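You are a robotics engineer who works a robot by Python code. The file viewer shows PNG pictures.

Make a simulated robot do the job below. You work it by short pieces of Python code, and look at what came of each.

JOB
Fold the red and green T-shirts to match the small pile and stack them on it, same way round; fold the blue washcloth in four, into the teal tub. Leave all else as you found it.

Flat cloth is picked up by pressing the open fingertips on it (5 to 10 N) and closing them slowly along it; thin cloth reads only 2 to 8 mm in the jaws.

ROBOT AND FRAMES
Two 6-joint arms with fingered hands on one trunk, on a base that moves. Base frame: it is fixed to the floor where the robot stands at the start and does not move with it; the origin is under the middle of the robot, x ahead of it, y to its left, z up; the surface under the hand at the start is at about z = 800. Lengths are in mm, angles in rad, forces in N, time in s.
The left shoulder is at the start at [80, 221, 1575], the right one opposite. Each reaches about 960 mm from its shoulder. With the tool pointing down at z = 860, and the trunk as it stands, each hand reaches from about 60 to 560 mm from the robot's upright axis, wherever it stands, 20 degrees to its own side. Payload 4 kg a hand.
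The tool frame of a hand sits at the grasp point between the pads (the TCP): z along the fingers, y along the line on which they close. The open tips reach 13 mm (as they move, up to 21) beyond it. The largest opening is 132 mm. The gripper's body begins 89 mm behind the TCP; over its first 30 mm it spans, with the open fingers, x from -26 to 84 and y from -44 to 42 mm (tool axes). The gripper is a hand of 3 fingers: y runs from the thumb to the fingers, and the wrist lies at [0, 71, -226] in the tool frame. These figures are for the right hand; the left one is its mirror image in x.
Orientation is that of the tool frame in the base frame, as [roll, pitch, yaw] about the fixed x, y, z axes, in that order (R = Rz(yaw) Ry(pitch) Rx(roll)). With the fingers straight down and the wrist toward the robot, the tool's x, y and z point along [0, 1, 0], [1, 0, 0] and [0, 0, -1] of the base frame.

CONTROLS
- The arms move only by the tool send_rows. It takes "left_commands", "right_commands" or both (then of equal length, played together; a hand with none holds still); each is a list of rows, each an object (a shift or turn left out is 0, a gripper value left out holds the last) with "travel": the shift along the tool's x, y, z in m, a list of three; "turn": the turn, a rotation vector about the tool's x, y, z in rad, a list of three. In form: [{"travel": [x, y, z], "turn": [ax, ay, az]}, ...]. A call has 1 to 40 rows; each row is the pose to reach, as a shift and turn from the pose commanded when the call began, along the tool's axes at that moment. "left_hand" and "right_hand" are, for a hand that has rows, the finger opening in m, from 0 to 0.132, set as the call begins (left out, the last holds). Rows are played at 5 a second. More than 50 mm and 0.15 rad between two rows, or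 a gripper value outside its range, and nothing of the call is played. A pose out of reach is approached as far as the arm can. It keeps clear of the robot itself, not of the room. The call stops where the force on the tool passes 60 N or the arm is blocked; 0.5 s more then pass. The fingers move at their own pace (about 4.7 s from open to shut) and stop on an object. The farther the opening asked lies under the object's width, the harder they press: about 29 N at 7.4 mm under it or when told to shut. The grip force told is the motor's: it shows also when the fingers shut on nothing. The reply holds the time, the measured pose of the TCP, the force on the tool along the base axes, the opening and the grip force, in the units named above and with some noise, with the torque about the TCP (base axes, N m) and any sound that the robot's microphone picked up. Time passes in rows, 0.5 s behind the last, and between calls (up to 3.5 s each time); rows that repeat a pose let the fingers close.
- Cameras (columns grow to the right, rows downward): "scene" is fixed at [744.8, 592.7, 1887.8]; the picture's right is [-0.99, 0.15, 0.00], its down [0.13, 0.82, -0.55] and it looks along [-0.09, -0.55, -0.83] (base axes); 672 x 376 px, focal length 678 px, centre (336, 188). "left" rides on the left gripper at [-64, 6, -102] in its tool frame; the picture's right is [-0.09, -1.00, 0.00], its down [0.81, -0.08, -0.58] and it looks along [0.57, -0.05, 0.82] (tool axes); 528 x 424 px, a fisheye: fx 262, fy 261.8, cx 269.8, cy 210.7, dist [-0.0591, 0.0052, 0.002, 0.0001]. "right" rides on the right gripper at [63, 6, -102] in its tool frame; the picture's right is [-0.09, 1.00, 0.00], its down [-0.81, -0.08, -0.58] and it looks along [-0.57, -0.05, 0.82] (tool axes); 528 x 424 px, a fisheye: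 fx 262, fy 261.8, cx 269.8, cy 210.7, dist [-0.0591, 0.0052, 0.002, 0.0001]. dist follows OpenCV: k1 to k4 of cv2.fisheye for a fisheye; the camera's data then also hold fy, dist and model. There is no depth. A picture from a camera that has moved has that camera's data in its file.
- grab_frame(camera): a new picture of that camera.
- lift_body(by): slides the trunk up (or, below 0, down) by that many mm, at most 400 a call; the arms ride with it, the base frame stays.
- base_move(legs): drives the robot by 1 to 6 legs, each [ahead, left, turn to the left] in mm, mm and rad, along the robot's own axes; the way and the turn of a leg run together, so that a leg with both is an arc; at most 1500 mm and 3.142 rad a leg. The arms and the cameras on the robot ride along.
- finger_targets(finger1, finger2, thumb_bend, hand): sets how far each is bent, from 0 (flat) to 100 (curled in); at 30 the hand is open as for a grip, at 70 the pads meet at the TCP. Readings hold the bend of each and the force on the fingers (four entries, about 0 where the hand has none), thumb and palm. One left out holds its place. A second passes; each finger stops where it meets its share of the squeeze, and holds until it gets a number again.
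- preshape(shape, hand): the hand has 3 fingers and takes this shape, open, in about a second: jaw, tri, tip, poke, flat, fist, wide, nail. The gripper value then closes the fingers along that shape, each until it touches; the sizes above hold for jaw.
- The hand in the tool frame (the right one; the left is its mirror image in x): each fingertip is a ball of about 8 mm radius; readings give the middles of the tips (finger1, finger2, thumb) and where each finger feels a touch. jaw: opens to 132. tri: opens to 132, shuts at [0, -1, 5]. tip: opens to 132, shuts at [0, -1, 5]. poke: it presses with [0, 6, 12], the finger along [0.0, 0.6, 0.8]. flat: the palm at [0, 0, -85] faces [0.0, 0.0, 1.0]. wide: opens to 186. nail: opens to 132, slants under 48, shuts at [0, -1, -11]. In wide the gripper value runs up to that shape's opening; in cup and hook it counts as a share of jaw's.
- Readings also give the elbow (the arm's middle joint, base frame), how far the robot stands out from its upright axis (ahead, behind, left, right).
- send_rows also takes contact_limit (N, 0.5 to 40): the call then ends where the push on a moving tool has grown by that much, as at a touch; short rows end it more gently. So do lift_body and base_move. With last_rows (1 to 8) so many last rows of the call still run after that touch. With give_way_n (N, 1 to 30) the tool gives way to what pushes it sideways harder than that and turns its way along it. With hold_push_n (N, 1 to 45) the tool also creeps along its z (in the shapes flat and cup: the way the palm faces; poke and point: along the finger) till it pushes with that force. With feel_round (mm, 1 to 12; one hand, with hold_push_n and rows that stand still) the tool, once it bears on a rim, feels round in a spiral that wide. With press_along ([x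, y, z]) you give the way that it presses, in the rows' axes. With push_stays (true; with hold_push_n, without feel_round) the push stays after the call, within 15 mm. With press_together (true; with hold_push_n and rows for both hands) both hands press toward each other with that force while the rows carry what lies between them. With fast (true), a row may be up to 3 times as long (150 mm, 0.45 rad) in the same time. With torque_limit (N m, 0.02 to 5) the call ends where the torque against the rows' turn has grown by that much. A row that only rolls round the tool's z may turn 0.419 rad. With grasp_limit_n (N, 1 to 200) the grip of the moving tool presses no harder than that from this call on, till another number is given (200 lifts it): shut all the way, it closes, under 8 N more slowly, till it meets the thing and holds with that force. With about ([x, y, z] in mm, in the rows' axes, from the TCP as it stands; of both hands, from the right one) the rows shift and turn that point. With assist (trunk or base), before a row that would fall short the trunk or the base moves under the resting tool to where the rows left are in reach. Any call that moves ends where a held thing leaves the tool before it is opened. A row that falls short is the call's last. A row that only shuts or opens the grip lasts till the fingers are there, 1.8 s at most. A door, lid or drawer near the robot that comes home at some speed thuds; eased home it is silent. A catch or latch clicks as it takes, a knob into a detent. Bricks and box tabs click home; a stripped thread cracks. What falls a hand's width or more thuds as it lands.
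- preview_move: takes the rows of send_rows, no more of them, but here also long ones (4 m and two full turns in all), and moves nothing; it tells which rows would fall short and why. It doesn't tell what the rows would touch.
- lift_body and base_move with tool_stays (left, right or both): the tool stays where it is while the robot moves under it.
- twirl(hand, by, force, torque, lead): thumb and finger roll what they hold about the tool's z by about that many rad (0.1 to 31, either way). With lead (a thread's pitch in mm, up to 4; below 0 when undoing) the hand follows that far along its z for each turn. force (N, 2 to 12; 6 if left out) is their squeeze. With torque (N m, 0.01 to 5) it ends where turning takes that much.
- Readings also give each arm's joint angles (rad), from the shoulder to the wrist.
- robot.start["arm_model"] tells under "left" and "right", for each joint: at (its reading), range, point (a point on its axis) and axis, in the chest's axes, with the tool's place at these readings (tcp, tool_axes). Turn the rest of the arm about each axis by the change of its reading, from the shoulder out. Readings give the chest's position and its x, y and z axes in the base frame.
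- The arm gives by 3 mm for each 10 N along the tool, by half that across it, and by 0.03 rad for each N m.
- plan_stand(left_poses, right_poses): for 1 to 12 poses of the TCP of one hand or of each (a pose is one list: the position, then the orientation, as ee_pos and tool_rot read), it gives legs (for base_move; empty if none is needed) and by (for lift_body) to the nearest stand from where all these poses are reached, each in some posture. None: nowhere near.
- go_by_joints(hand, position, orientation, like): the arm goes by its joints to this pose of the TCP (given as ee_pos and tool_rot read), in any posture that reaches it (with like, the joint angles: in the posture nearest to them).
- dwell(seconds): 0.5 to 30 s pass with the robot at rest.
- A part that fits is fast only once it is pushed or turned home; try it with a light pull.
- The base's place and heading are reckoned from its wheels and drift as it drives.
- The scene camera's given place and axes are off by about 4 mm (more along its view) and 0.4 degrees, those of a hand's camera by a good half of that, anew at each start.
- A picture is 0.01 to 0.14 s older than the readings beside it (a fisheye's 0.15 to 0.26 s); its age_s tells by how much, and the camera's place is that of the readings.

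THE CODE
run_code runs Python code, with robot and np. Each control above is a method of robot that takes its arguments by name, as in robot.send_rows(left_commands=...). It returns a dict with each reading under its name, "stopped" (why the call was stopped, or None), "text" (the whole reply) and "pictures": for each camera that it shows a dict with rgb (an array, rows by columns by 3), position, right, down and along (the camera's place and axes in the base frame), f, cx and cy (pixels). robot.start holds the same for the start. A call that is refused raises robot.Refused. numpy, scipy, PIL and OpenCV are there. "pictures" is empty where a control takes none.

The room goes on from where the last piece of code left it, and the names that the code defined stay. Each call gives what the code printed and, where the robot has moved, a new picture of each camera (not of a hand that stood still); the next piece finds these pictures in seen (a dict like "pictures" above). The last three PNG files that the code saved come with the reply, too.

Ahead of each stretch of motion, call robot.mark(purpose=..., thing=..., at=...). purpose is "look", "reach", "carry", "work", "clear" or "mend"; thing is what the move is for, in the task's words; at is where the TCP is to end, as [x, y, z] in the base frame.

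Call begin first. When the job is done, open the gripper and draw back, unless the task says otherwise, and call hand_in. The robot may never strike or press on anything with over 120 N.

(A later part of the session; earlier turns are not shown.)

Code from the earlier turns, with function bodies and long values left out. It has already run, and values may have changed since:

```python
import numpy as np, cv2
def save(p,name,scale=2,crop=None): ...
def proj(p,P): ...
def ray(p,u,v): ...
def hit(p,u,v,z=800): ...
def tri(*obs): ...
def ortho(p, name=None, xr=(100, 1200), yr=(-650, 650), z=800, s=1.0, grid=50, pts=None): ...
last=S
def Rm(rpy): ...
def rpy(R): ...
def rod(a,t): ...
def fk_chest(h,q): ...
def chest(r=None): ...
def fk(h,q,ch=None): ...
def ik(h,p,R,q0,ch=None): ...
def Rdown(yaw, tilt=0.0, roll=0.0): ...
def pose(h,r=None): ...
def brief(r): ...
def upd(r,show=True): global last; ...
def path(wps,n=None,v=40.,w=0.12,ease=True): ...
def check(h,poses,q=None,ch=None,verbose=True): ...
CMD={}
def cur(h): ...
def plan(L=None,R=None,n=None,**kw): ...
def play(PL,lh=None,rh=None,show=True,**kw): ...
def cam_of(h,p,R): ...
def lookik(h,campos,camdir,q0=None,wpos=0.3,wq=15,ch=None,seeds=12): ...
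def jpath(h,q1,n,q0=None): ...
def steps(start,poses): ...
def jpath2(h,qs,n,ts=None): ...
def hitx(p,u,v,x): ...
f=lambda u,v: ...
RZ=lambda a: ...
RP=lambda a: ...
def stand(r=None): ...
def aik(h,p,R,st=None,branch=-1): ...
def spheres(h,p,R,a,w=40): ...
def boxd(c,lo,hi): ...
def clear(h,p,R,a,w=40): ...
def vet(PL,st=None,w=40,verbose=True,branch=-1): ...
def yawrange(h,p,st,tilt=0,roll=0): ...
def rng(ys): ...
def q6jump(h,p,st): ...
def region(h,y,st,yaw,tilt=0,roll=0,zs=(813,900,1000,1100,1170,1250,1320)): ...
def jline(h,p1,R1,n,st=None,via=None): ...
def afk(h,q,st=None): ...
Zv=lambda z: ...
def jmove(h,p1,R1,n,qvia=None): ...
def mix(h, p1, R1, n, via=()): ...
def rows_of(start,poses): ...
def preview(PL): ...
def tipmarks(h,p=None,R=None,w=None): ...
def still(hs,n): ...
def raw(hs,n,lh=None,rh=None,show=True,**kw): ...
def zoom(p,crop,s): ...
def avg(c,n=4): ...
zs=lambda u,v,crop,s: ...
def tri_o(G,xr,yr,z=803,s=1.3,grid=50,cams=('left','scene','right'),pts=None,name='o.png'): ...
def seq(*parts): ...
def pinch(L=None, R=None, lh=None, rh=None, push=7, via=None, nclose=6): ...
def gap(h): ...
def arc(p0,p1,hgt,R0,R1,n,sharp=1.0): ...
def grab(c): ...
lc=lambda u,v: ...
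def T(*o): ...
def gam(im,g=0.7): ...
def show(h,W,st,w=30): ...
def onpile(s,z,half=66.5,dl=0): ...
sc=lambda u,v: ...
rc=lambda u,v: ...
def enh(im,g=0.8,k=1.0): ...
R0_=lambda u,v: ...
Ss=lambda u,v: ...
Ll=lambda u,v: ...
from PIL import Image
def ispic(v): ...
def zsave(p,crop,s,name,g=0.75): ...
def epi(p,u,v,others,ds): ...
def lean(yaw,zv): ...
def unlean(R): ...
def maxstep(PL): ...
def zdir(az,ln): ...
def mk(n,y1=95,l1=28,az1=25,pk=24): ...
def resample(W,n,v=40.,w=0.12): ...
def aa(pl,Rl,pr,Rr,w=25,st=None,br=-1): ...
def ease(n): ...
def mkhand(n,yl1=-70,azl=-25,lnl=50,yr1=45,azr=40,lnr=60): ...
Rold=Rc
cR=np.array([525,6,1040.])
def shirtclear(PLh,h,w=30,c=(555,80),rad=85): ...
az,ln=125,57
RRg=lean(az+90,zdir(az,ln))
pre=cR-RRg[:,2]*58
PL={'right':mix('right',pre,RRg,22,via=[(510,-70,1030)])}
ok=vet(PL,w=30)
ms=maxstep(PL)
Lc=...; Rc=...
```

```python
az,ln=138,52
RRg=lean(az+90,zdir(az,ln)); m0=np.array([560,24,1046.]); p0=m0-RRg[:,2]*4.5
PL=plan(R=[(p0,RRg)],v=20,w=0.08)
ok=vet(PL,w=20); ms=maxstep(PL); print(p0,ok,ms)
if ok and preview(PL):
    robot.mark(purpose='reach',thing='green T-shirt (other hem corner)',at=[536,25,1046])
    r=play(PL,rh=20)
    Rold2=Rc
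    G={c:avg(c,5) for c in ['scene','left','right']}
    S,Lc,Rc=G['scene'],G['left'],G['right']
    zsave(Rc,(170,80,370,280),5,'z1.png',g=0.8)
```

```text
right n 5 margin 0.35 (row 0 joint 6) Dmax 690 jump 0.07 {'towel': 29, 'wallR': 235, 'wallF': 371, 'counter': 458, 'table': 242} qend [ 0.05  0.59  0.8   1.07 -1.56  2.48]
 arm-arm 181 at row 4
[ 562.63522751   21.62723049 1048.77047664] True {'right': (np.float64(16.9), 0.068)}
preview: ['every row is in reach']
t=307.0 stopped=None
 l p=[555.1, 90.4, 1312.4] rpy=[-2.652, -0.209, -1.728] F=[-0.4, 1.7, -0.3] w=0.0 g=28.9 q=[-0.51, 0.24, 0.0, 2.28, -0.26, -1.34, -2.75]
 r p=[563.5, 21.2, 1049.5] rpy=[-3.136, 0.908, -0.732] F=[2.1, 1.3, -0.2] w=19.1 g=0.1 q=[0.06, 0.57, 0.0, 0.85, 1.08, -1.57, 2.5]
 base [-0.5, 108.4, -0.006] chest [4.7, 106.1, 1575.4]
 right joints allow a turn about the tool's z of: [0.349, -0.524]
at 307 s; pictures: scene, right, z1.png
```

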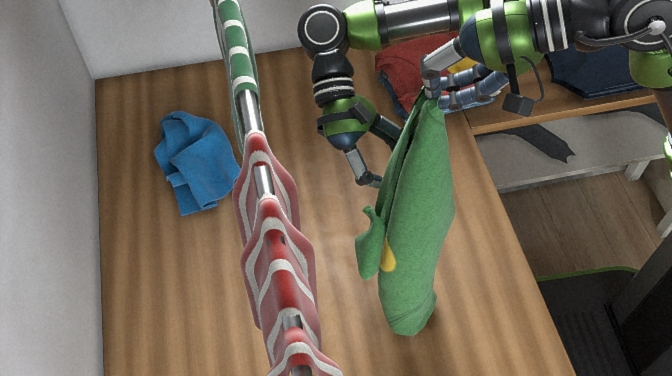

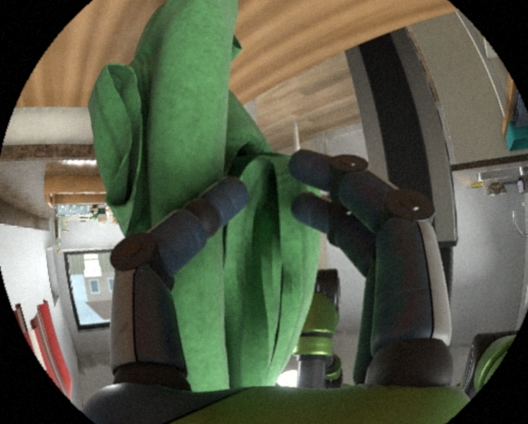

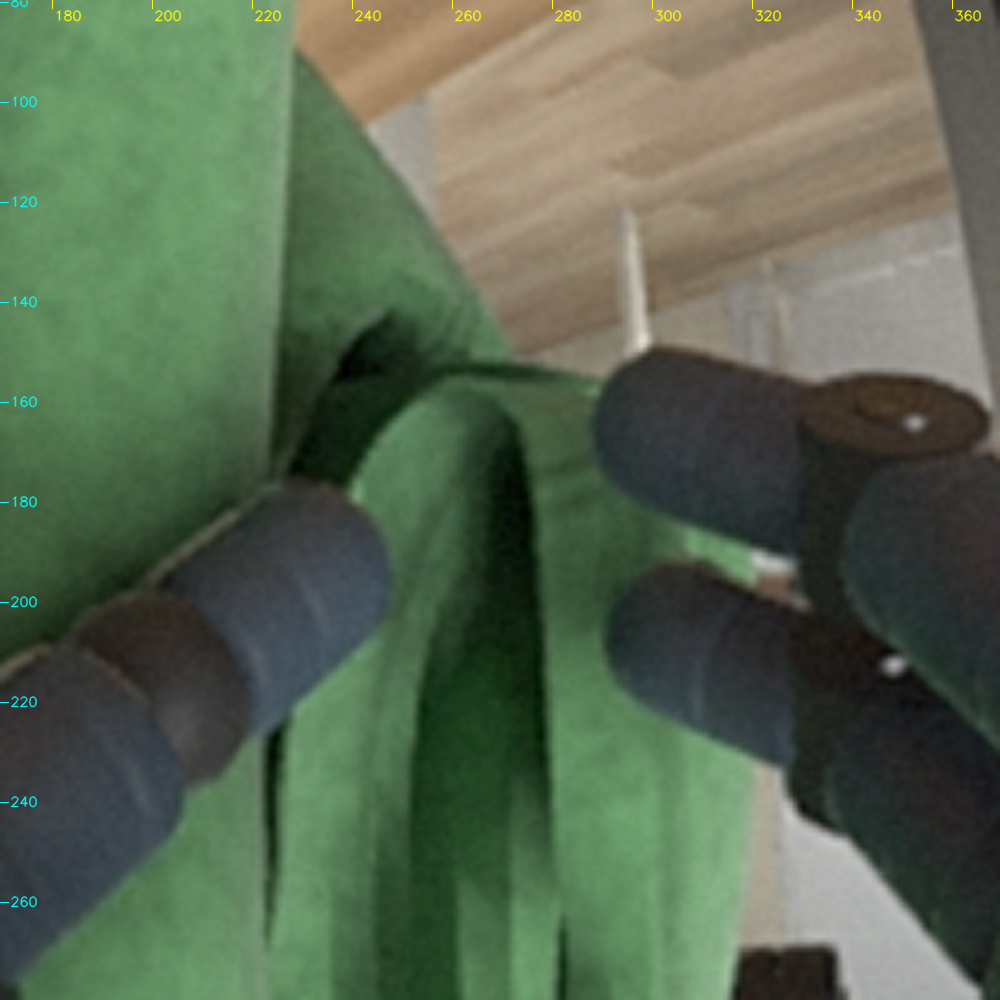

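```python
e0=T((Rold,250,37),(Rold2,222,153),(Rc,275,175)); T((Rold2,199,163),(Rc,236,188)); T((Rold2,215,137),(Rc,260,153))
m1=np.array([535,28.5,1044.]); p1=m1-RRg[:,2]*4.5
PL=plan(R=[(p1,RRg)],n=4)
robot.mark(purpose='reach',thing='green T-shirt (other hem corner)',at=[float(v) for v in p1.round()])
r=play(PL,show=False)
Gb=grab('right')
r=raw(('right',),5,rh=0)
G={c:avg(c,4) for c in ['scene','left','right']}
S,Lc,Rc=G['scene'],G['left'],G['right']
a=zsave(Gb,(170,90,370,290),4,None,g=0.7); b=zsave(Rc,(170,90,370,290),4,None,g=0.7); Image.fromarray(np.hstack([a,b])).save('z1.png')
```

```text
[ 549.   31. 1037.] [1.2 0.3 1.3]
[ 559.   51. 1040.] [0.2 0.2]
[ 550.   40. 1022.] [0.7 0.7]
t=310.7 stopped=None
 l p=[555.2, 90.4, 1312.4] rpy=[-2.652, -0.209, -1.728] F=[-0.7, 1.3, -0.4] w=0.0 g=28.5 q=[-0.51, 0.24, 0.0, 2.28, -0.26, -1.34, -2.75]
 r p=[539.1, 25.8, 1047.6] rpy=[-3.136, 0.908, -0.734] F=[2.9, 1.9, 0.1] w=0.0 g=29.1 q=[0.05, 0.47, 0.0, 1.0, 1.08, -1.59, 2.55]
 base [-0.5, 108.4, -0.006] chest [4.5, 106.0, 1575.4]
 right joints allow a turn about the tool's z of: [0.349, -0.698]
at 311 s; pictures: scene, right, z1.png
```

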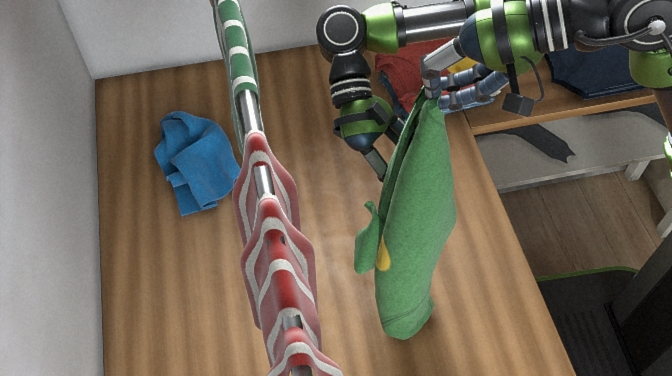

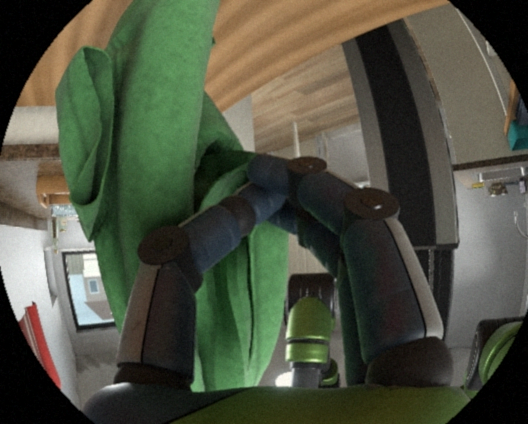

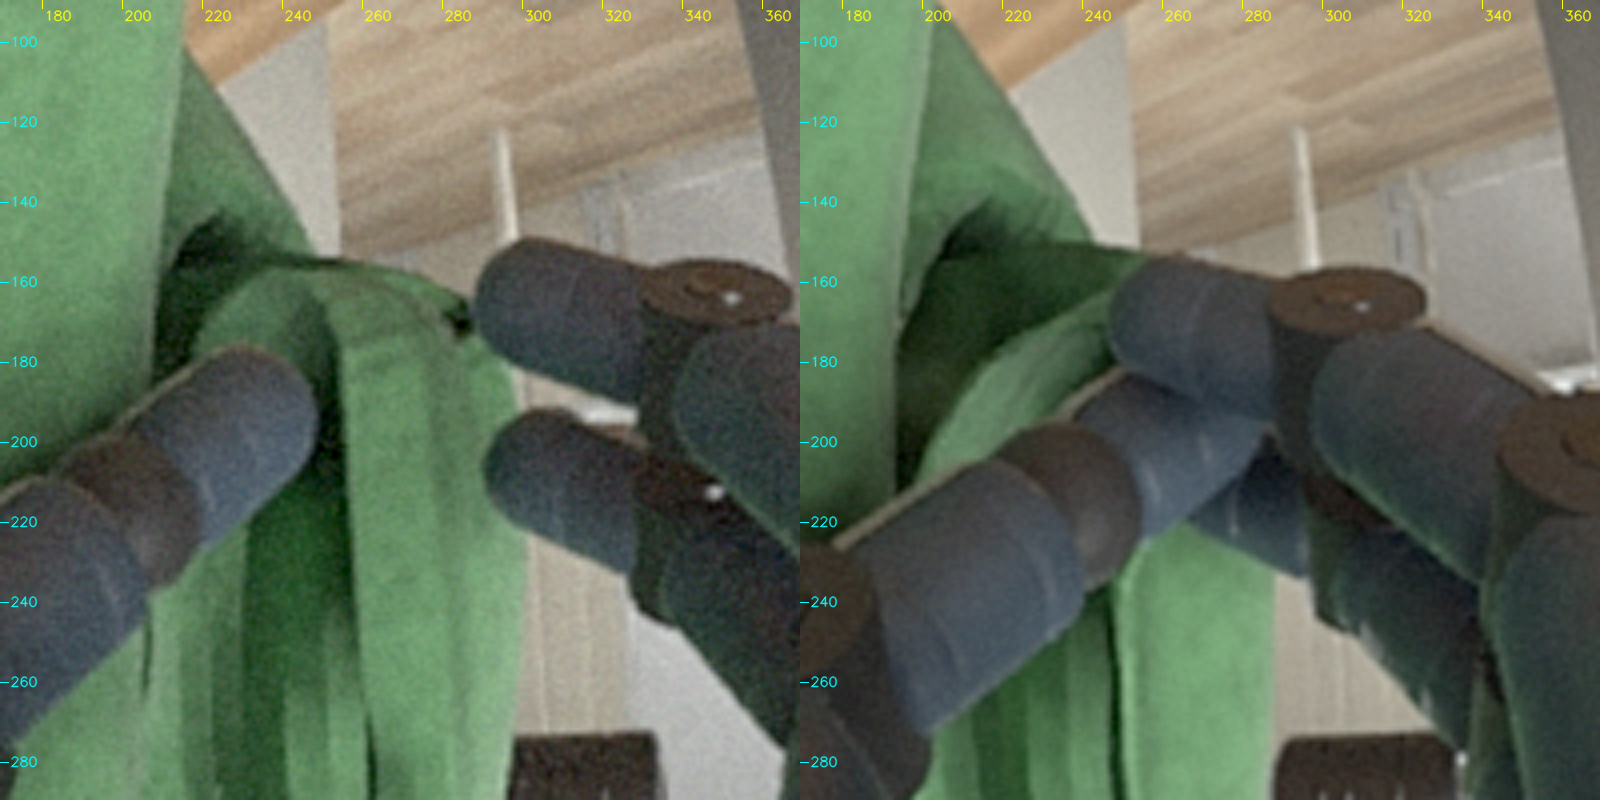

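```python
G={c:avg(c,8) for c in ['scene','left','right']}
S,Lc,Rc=G['scene'],G['left'],G['right']
zsave(Rc,(190,130,330,290),7,'z1.png',g=0.6); zsave(Lc,(110,40,260,190),6,'z2.png',g=0.7); print(last['right_fingertips'], last['left_fingertips'], {k:v for k,v in last.items() if 'touch' in k or 'finger_f' in k or 'force' in k})
```

```text
[[11.8, -0.9, 4.2], [-12.5, 3.2, 6.4], [-0.3, -0.7, 2.8]] [[-11.3, 1.9, 6.4], [12.0, -0.5, 4.9], [0.1, -2.9, 1.9]] {'left_contact_force': [-0.7, 1.3, -0.4], 'left_mean force': [-0.34, 1.4, -0.31], 'left_grasp_force': 28.5, 'left_finger forces': [0.0, 0.0, 0.0, 0.0, 0.0, 0.1], 'right_contact_force': [2.9, 1.9, 0.1], 'right_mean force': [2.81, 1.86, 0.07], 'right_grasp_force': 29.1, 'right_finger forces': [0.0, 0.1, 0.1, 0.0, 0.1, 0.1]}
at 311 s; pictures: z1.png, z2.png
```

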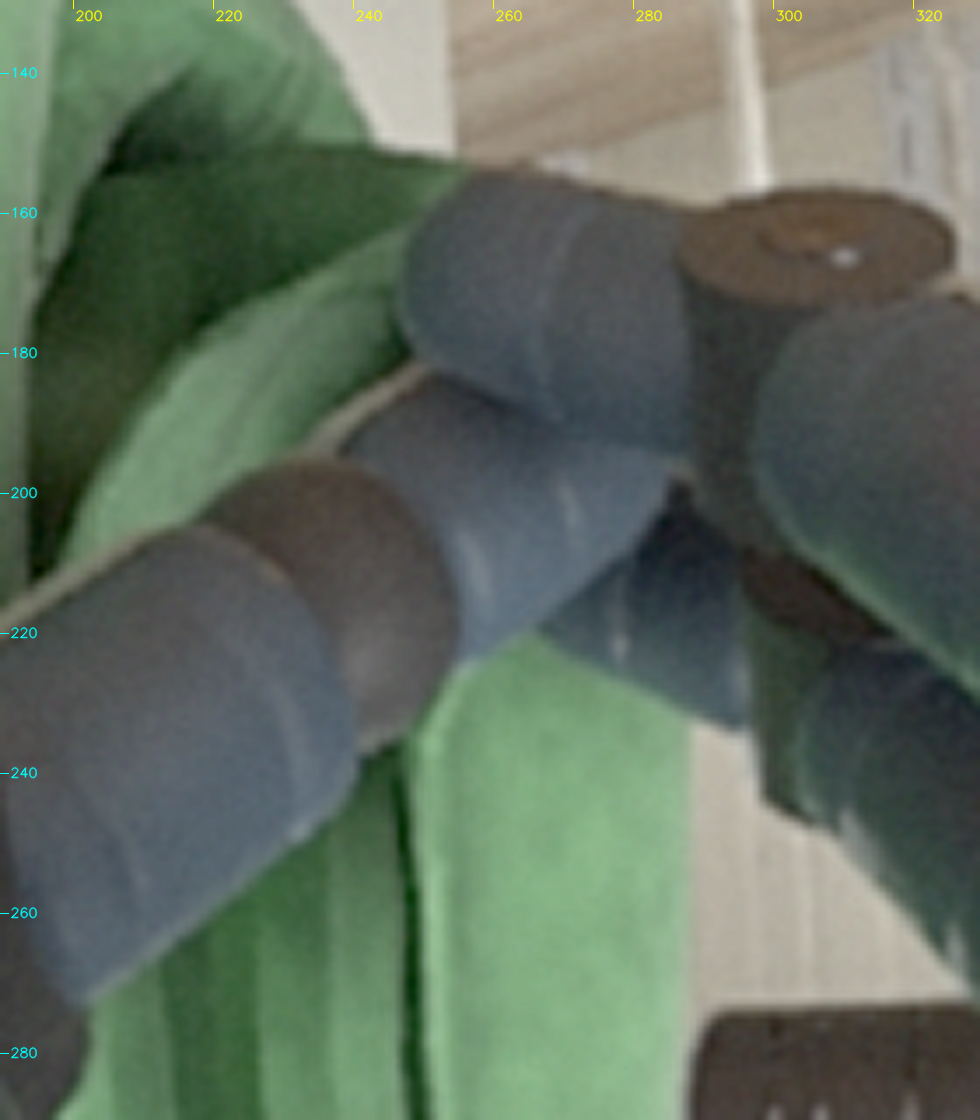

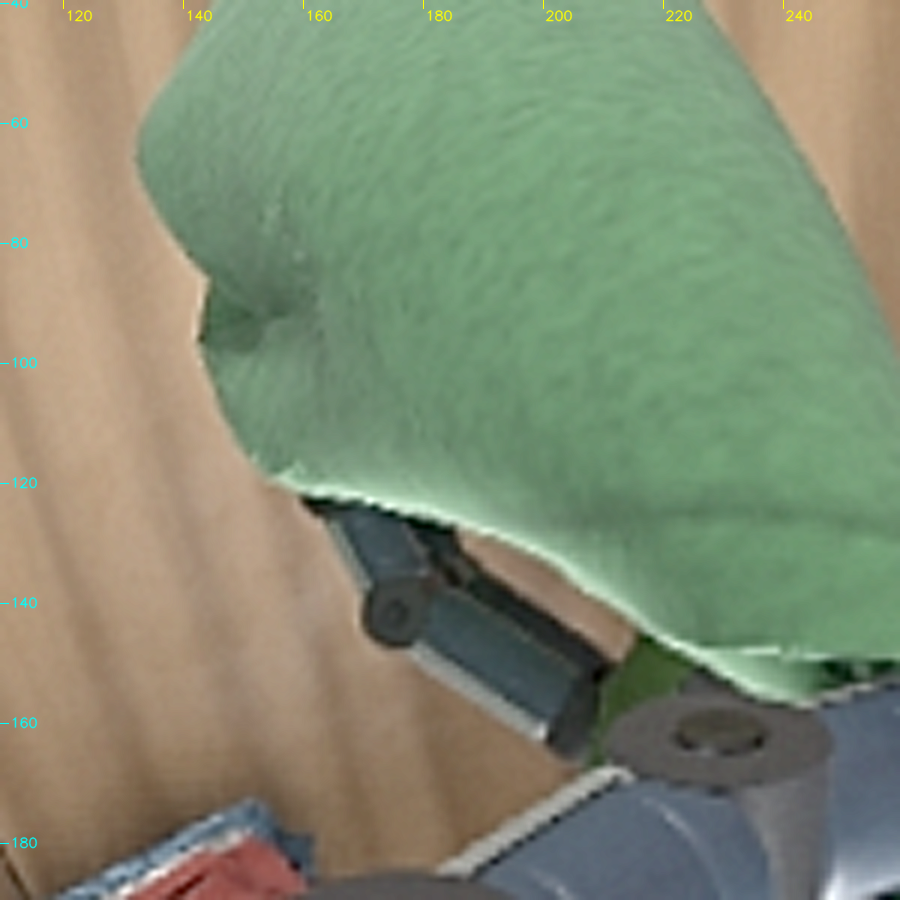

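```python
p,R=cur('right')
PL=plan(R=[(p+np.array([12,-32,12.]),R)],n=4)
robot.mark(purpose='work',thing='green T-shirt (spread the hem)',at=[float(v) for v in PL['right'][-1][0].round()])
r=play(PL)
G={c:avg(c,6) for c in ['scene','left','right']}
S,Lc,Rc=G['scene'],G['left'],G['right']
zsave(Rc,(150,90,350,290),5,'z1.png',g=0.6); zsave(Lc,(110,40,260,190),6,'z2.png',g=0.7);
```

```text
t=312.6 stopped=None
 l p=[555.1, 90.3, 1312.4] rpy=[-2.652, -0.209, -1.728] F=[-0.3, 1.5, -0.3] w=0.0 g=28.2 q=[-0.51, 0.24, 0.0, 2.28, -0.26, -1.34, -2.75]
 r p=[550.5, -6.2, 1059.4] rpy=[-3.136, 0.908, -0.734] F=[2.8, 2.6, -0.6] w=0.0 g=28.7 q=[0.11, 0.52, 0.0, 0.97, 1.07, -1.64, 2.53]
 base [-0.5, 108.4, -0.006] chest [4.5, 105.9, 1575.4]
 right joints allow a turn about the tool's z of: [0.349, -0.698]
at 314 s; pictures: scene, right, z1.png, z2.png
```

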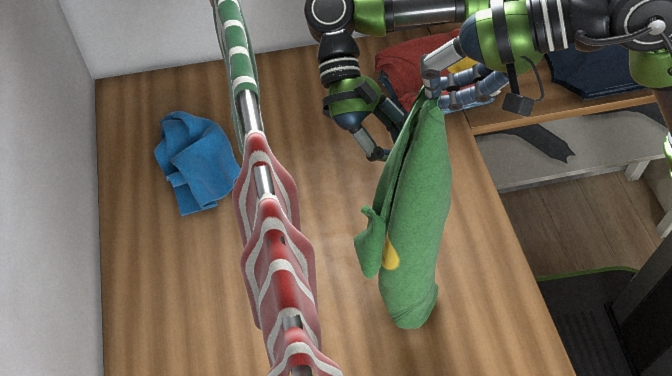

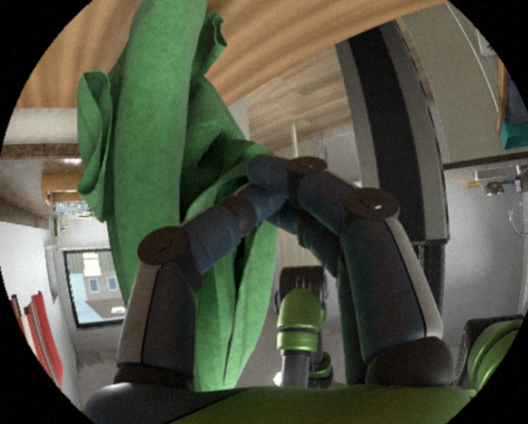

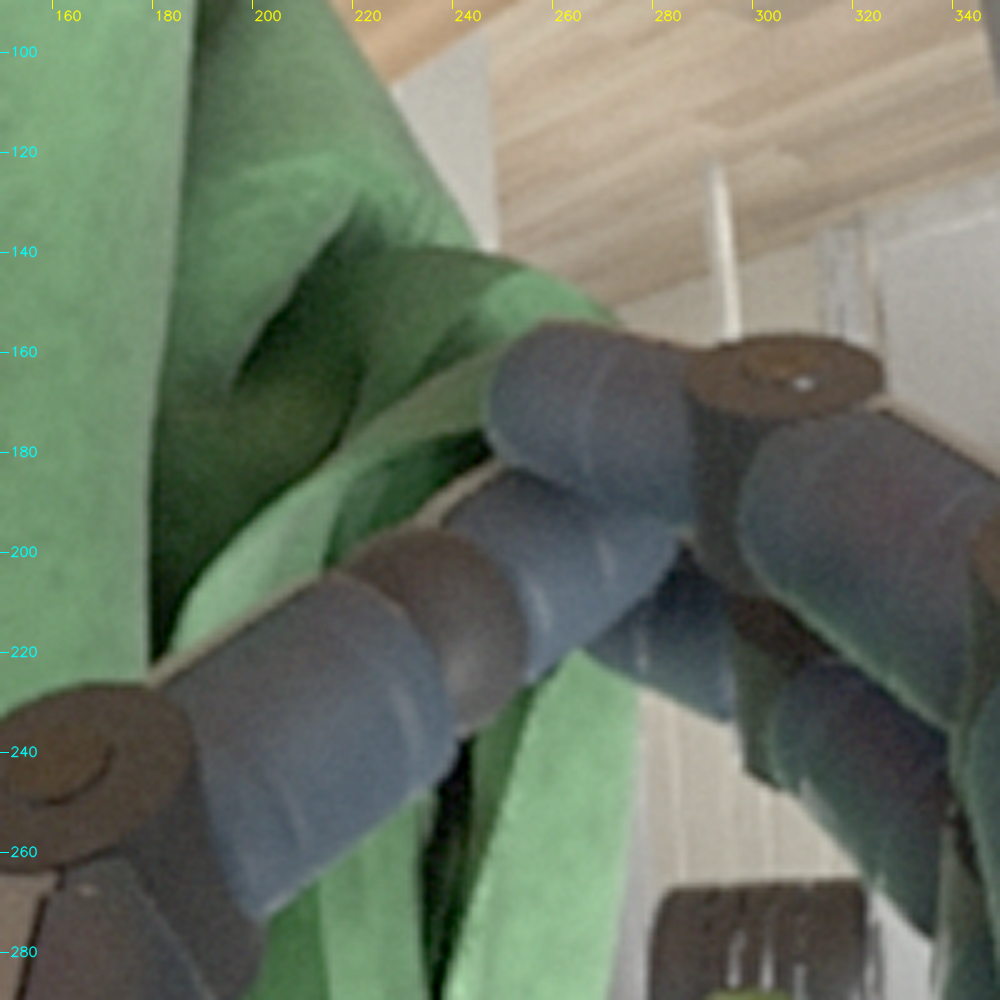

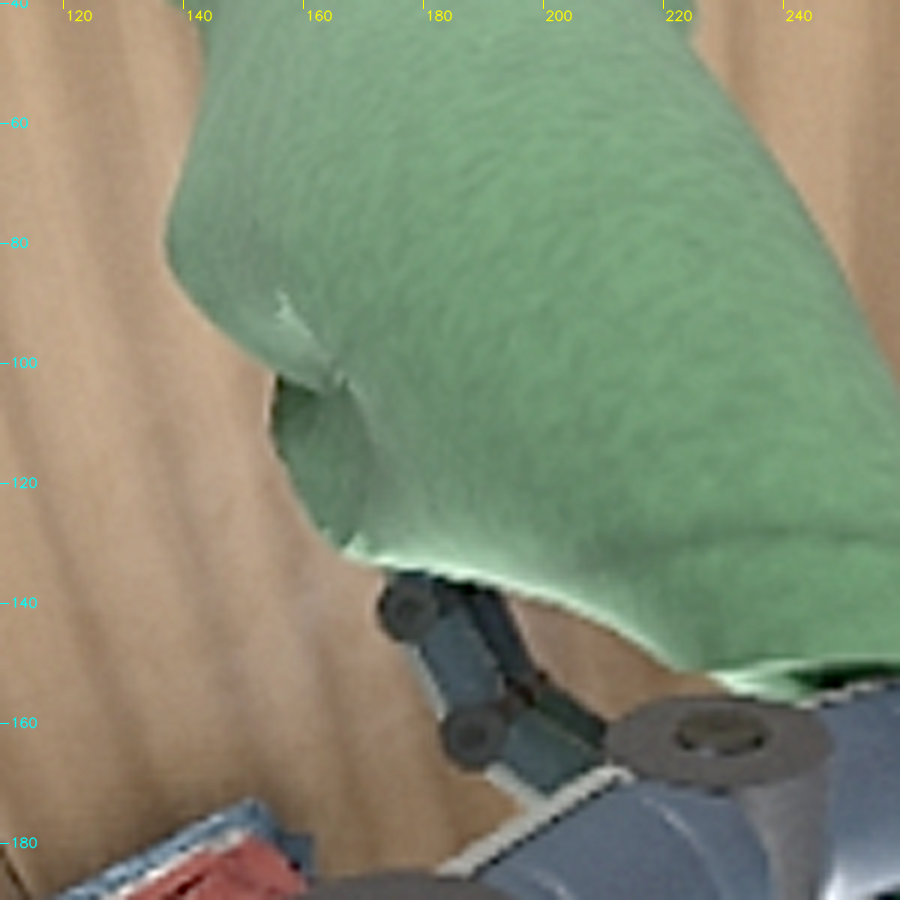

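```python
st=stand()
def scan(h,P,cz,yaws,lns,az=0,bx=None):
    s2=(st[0] if bx is None else bx,st[1],cz,st[3]); print(h,P,cz)
    for yaw in yaws:
        o=[]
        for ln in lns:
            a=aik(h,np.array(P,float),lean(yaw,zdir(az,ln)),s2); o.append('%d:%5.2f(j%d)'%(ln,a['mg'],a['j']))
        print('  ',yaw,' '.join(o))
for h,y in (('left',272),('right',-12)):
    scan(h,(450,y,1250),1575,(-110,-130,-150),(-15,0,15,30,45))
    scan(h,(270,y,1080),1575,(-110,-130,-150),(-15,0,15,30,45))
    scan(h,(775,y,830),1430,(-110,-130,-150),(-15,0,15,30,45))
```

```text
left (450, 272, 1250) 1575
   -110 -15:-0.35(j5) 0:-0.22(j5) 15:-0.05(j5) 30: 0.07(j3) 45: 0.04(j3)
   -130 -15:-0.25(j5) 0:-0.08(j5) 15: 0.10(j3) 30: 0.03(j3) 45: 0.03(j3)
   -150 -15:-0.17(j5) 0: 0.03(j5) 15: 0.05(j3) 30:-0.01(j3) 45: 0.01(j3)
left (270, 272, 1080) 1575
   -110 -15:-0.16(j5) 0:-0.02(j5) 15: 0.09(j5) 30: 0.06(j5) 45:-0.11(j5)
   -130 -15: 0.05(j5) 0: 0.14(j3) 15: 0.13(j3) 30: 0.19(j5) 45:-0.07(j5)
   -150 -15: 0.17(j3) 0: 0.10(j3) 15: 0.11(j3) 30: 0.20(j3) 45:-0.00(j5)
left (775, 272, 830) 1430
   -110 -15:-1.14(j3) 0:-0.62(j3) 15:-0.20(j3) 30: 0.37(j3) 45: 0.47(j3)
   -130 -15:-0.92(j3) 0:-0.41(j3) 15:-0.04(j3) 30: 0.50(j3) 45: 0.51(j3)
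   -150 -15:-0.74(j3) 0:-0.25(j3) 15: 0.41(j3) 30: 0.59(j3) 45: 0.54(j3)
right (450, -12, 1250) 1575
   -110 -15:-0.17(j5) 0:-0.04(j5) 15: 0.11(j3) 30: 0.01(j3) 45:-0.02(j3)
   -130 -15:-0.11(j5) 0: 0.06(j5) 15: 0.06(j3) 30:-0.02(j3) 45:-0.02(j3)
   -150 -15:-0.08(j5) 0: 0.04(j6) 15: 0.04(j3) 30:-0.02(j3) 45:-0.00(j3)
right (270, -12, 1080) 1575
   -110 -15: 0.24(j3) 0: 0.13(j3) 15: 0.09(j3) 30: 0.13(j3) 45: 0.19(j1)
   -130 -15: 0.19(j3) 0: 0.10(j3) 15: 0.09(j3) 30: 0.09(j6) 45: 0.23(j1)
   -150 -15:-0.03(j6) 0:-0.09(j6) 15: 0.10(j3) 30: 0.19(j3) 45: 0.14(j0)
right (775, -12, 830) 1430
   -110 -15:-1.08(j3) 0:-0.55(j3) 15:-0.13(j3) 30: 0.47(j3) 45: 0.56(j3)
   -130 -15:-0.88(j3) 0:-0.37(j3) 15: 0.26(j3) 30: 0.56(j3) 45: 0.56(j3)
   -150 -15:-0.74(j3) 0:-0.25(j3) 15: 0.41(j3) 30: 0.60(j3) 45: 0.43(j4)
at 314 s; pictures: none, as the robot has not moved
```

```python
pL0,RL0=cur('left'); pR0,RR0=cur('right')
yl0,zl0=unlean(RL0); yr0,zr0=unlean(RR0); print(yl0,yr0)
def nl(a,b,t): v=np.array(a)*(1-t)+np.array(b)*t; return v/np.linalg.norm(v)
if yl0>0: yl0-=360
n=14; L=[];Rr=[]
M0=(pL0+pR0)/2; M1=np.array([480,130,1250.]); d0=pL0-pR0; a0=np.arctan2(d0[2],d0[1]); D0=np.hypot(d0[1],d0[2])
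for t in ease(n):
    a=a0*(1-t); D=D0+(283-D0)*t; d=np.array([d0[0]*(1-t)-19*t,D*np.cos(a),D*np.sin(a)]); M=M0+(M1-M0)*t
    L.append((M+d/2,lean(yl0+(-132-yl0)*t,nl(zl0,zdir(0,16),t)))); Rr.append((M-d/2,lean(yr0+(-125-yr0)*t,nl(zr0,zdir(20,12),t))))
PL={'left':L,'right':Rr}
ok=vet(PL,w=0); ms=maxstep(PL); print(ok,ms)
if ok and max(ms['left'][1],ms['right'][1])<0.149 and preview(PL):
    robot.mark(purpose='work',thing='green T-shirt (spread the hem)',at=[490,-12,1250])
    r=play(PL)
    G={c:avg(c,3) for c in ['scene','left','right']}
    G={c:avg(c,4) for c in ['scene','left','right']}
    S,Lc,Rc=G['scene'],G['left'],G['right']
    zsave(S,(300,30,620,376),3,'z1.png'); save(Lc,'z2.png',2); save(Rc,'z3.png',2)
```

```text
174.0 -132.0
left n 14 margin 0.13 (row 9 joint 3) Dmax 370 jump 0.05 {'towel': 159, 'wallR': 604, 'wallF': 497, 'counter': 262, 'table': 358} qend [-0.36  0.07  2.42 -0.76 -1.82 -2.32]
right n 14 margin 0.22 (row 13 joint 3) Dmax 666 jump 0.15 {'towel': 49, 'wallR': 276, 'wallF': 392, 'counter': 497, 'table': 260} qend [-0.1   0.15  2.34  0.57 -1.74  2.55]
 arm-arm 169 at row 13
True {'left': (np.float64(19.7), 0.076), 'right': (np.float64(19.4), 0.09)}
preview: ['every row is in reach']
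t=317.7 stopped=None
 l p=[470.3, 272.1, 1249.4] rpy=[-2.951, -0.208, -0.755] F=[-0.1, -0.6, -0.6] w=0.0 g=29.2 q=[-0.36, 0.06, 0.0, 2.43, -0.76, -1.82, -2.32]
 r p=[489.4, -10.4, 1250.2] rpy=[-2.968, -0.122, -0.624] F=[1.7, 0.1, 0.4] w=0.0 g=28.5 q=[-0.1, 0.14, 0.0, 2.36, 0.56, -1.74, 2.55]
 base [-0.5, 108.4, -0.006] chest [3.3, 106.6, 1575.4]
 left joints allow a turn about the tool's z of: [0.698, -0.349] | right joints allow a turn about the tool's z of: [0.524, -0.524]
at 319 s; pictures: scene, right, left, z1.png, z2.png, z3.png
```

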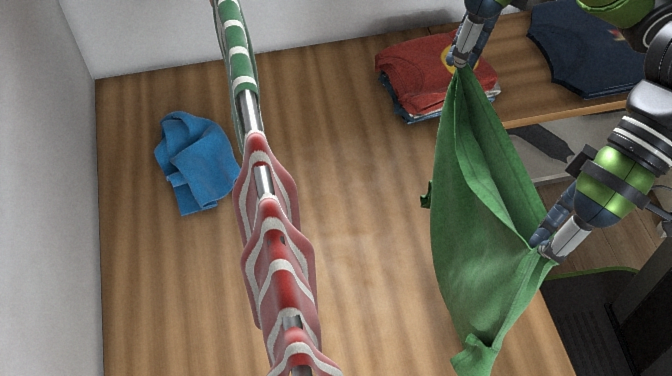

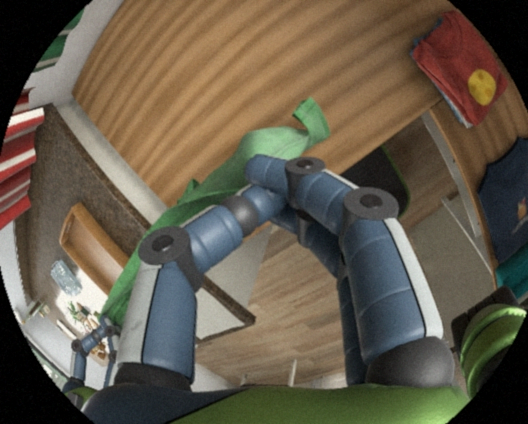

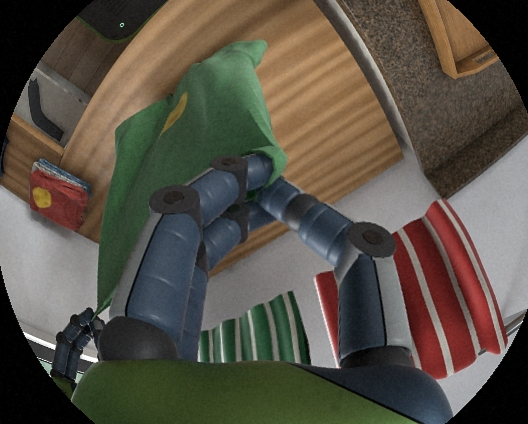

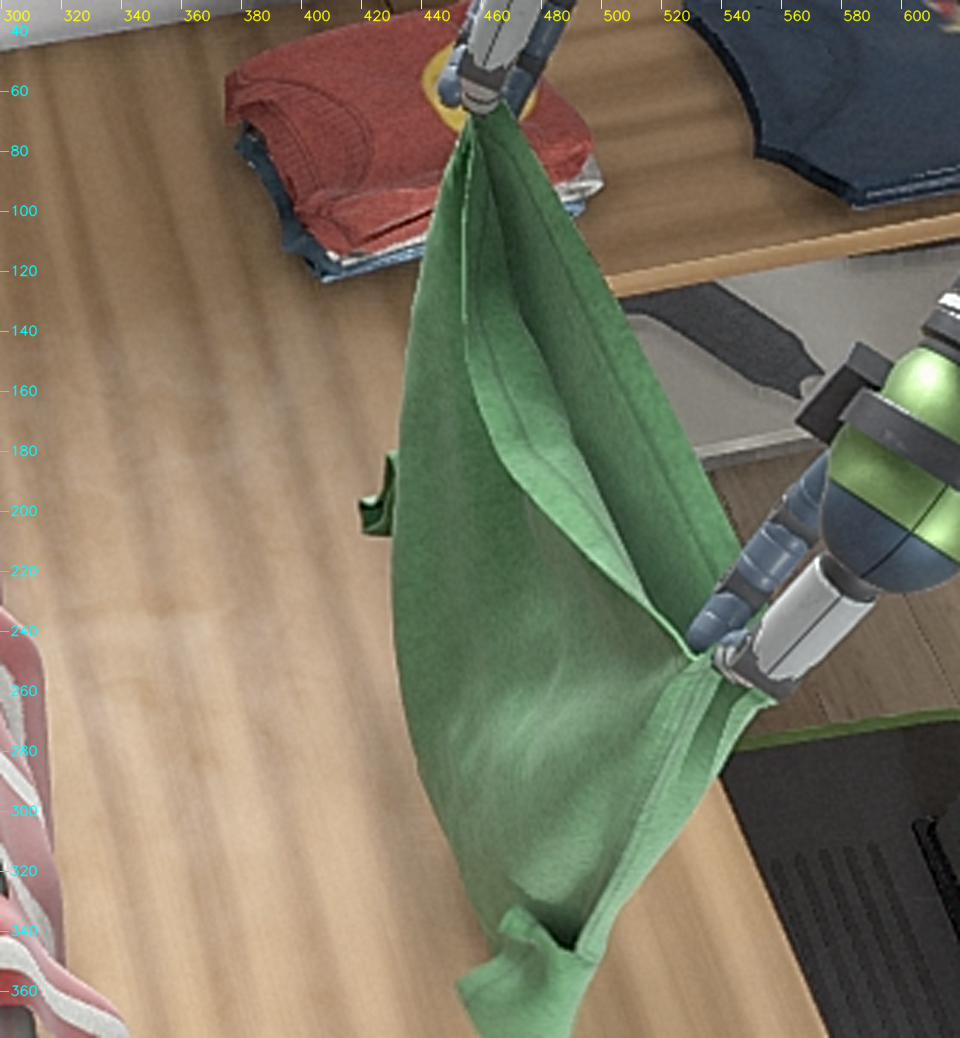

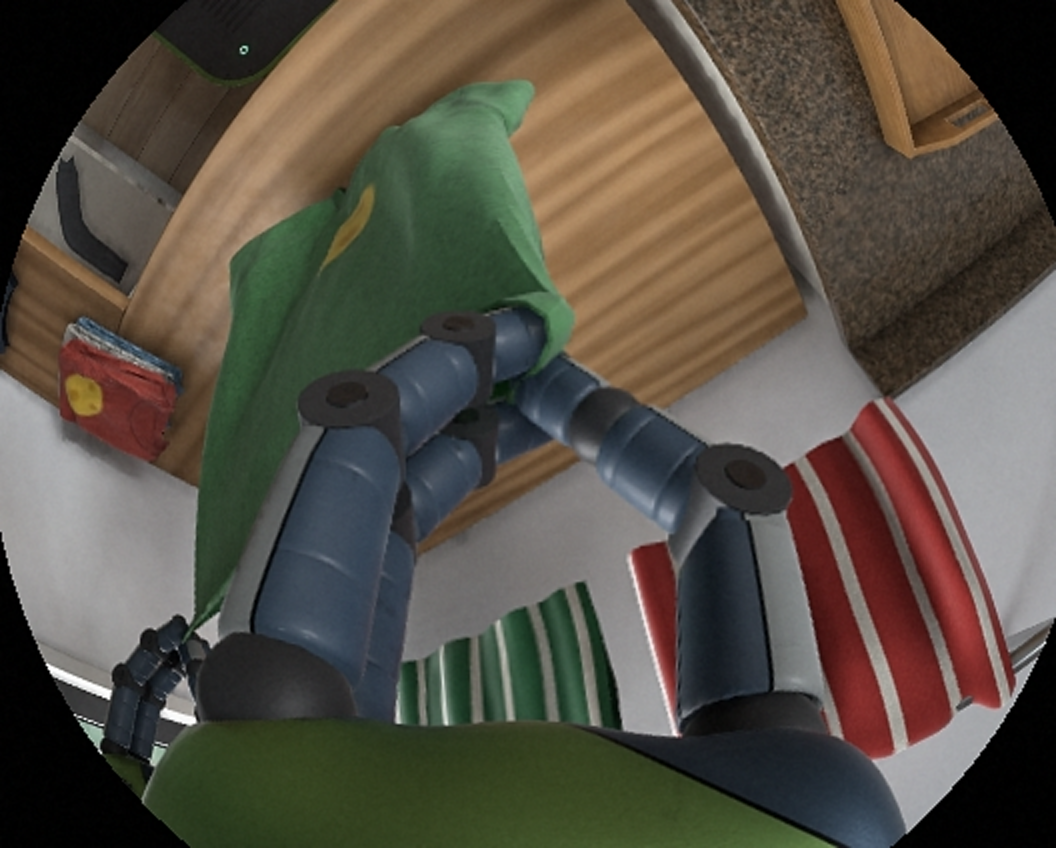

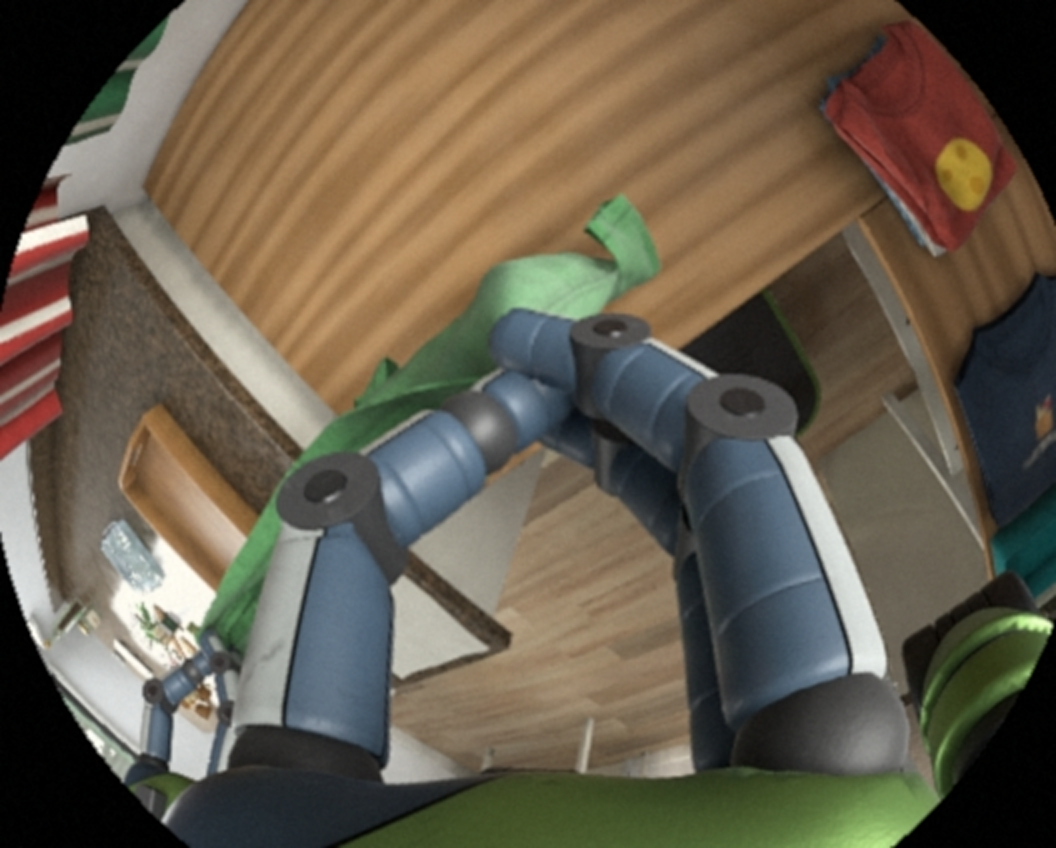

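```python
def two(c,half,hd=2.0):
    a=np.radians(hd); v=np.array([-np.sin(a),np.cos(a),0]); c=np.array(c,float); return c+v*half,c-v*half
def sym(wps,n=None,v=40):
    # wps: (centre, half, heading, RL, RR)
    L=[cur('left')]; Rr=[cur('right')]
    for c,half,hd,RL,RR in wps:
        a,b=two(c,half,hd); L.append((a,RL)); Rr.append((b,RR))
    return plan(L=L[1:],R=Rr[1:],n=n,v=v)
PL=sym([((370,128,1215),141.5,3,lean(-132,zdir(0,10)),lean(-125,zdir(20,6))),((268,125,1085),141.5,3,lean(-130,zdir(0,6)),lean(-120,zdir(20,0)))],v=30)
ok=vet(PL,w=0); ms=maxstep(PL); print(ok,ms, [round(np.linalg.norm(a[0]-b[0])) for a,b in zip(PL['left'],PL['right'])])
ok=ok and preview(PL)
```

```text
left n 12 margin -0.04 (row 6 joint 3) Dmax 318 jump 0.11 {'towel': 246, 'wallR': 688, 'wallF': 581, 'counter': 244, 'table': 348} qend [-0.79 -0.59  2.45 -0.79 -1.79 -1.65]
right n 12 margin -0.02 (row 6 joint 3) Dmax 341 jump 0.08 {'towel': 208, 'wallR': 330, 'wallF': 549, 'counter': 496, 'table': 292} qend [-0.23 -0.56  2.46  0.5  -1.4   2.36]
 arm-arm 157 at row 11
False {'left': (np.float64(28.4), 0.024), 'right': (np.float64(28.9), 0.024)} [284, 283, 283, 283, 283, 283, 283, 283, 283, 283, 283, 283]
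at 319 s; pictures: none, as the robot has not moved
```

```python
PL=sym([((375,128,1165),141.5,3,lean(-132,zdir(0,10)),lean(-125,zdir(20,6))),((268,125,1065),141.5,3,lean(-130,zdir(0,6)),lean(-120,zdir(20,0)))],v=28)
ok=vet(PL,w=0); ms=maxstep(PL); print(ok,ms)
if ok and preview(PL):
    robot.mark(purpose='work',thing='green T-shirt (lay it flat)',at=[275,-16,915])
    r=play(PL,show=False)
    if not r['stopped']:
        r=robot.lift_body(by=-150); upd(r); CMD.clear()
    G={c:avg(c,3) for c in ['scene','left','right']}
```

```text
left n 13 margin 0.08 (row 5 joint 3) Dmax 332 jump 0.09 {'towel': 242, 'wallR': 688, 'wallF': 577, 'counter': 240, 'table': 329} qend [-0.79 -0.6   2.4  -0.78 -1.74 -1.61]
right n 13 margin 0.10 (row 6 joint 3) Dmax 346 jump 0.07 {'towel': 204, 'wallR': 329, 'wallF': 545, 'counter': 489, 'table': 292} qend [-0.23 -0.58  2.4   0.51 -1.34  2.33]
 arm-arm 157 at row 12
True {'left': (np.float64(24.2), 0.019), 'right': (np.float64(24.4), 0.023)}
preview: ['every row is in reach']
t=325.4 stopped=None
 l p=[261.0, 266.6, 914.8] rpy=[-3.077, -0.089, -0.704] F=[-0.7, -0.4, -0.1] w=0.0 g=29.0 q=[-0.8, -0.61, 0.0, 2.41, -0.78, -1.74, -1.6]
 r p=[276.4, -15.7, 916.4] rpy=[-3.14, -0.007, -0.529] F=[1.1, 0.6, 0.6] w=0.0 g=29.5 q=[-0.24, -0.59, 0.0, 2.42, 0.5, -1.33, 2.34]
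 base [-0.5, 108.4, -0.006] chest [0.6, 107.1, 1424.4]
at 326 s; pictures: scene, right, left
```

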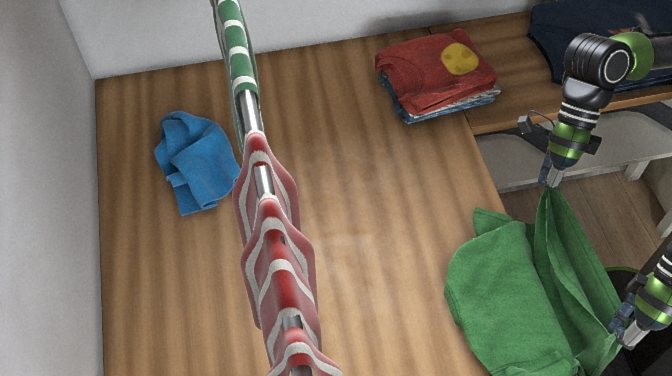

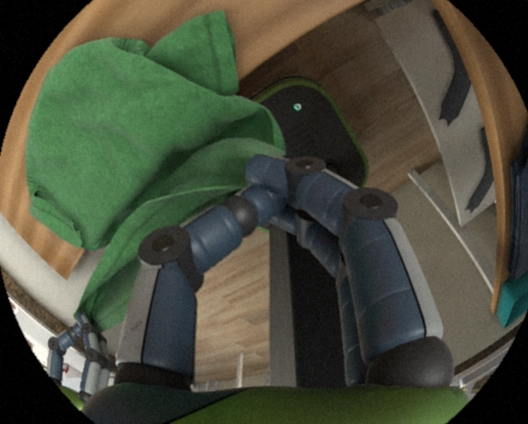

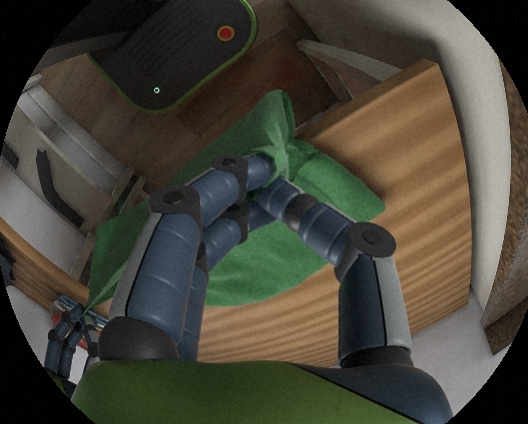

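```python
G={c:avg(c,5) for c in ['scene','left','right']}
tri_o(G,(200,520),(-150,450),z=805,s=1.05,grid=50,name='o2.png')
zsave(G['right'],(0,0,300,340),3,'z1.png',g=0.8); zsave(G['scene'],(430,170,672,376),4,'z2.png');
st=stand(); print(st)
for h,y in (('left',290),('right',0)):
    scan(h,(830,y,832),1424,(-90,-110,-130,-150),(30,40,50,60))
```

```text
(0.6, 107.1, 1424.4, -0.006)
left (830, 290, 832) 1424
   -90 30:-0.46(j3) 40:-0.31(j3) 50:-0.25(j3) 60:-0.28(j3)
   -110 30:-0.34(j3) 40:-0.24(j3) 50:-0.24(j3) 60:-0.32(j3)
   -130 30:-0.23(j3) 40:-0.18(j3) 50:-0.22(j3) 60:-0.35(j3)
   -150 30:-0.14(j3) 40:-0.13(j3) 50:-0.21(j3) 60:-0.37(j3)
right (830, 0, 832) 1424
   -90 30:-0.41(j3) 40:-0.27(j3) 50:-0.20(j3) 60:-0.23(j3)
   -110 30:-0.30(j3) 40:-0.21(j3) 50:-0.20(j3) 60:-0.28(j3)
   -130 30:-0.22(j3) 40:-0.17(j3) 50:-0.21(j3) 60:-0.34(j3)
   -150 30:-0.17(j3) 40:-0.16(j3) 50:-0.23(j3) 60:-0.40(j4)
at 326 s; pictures: o2.png, z1.png, z2.png
```

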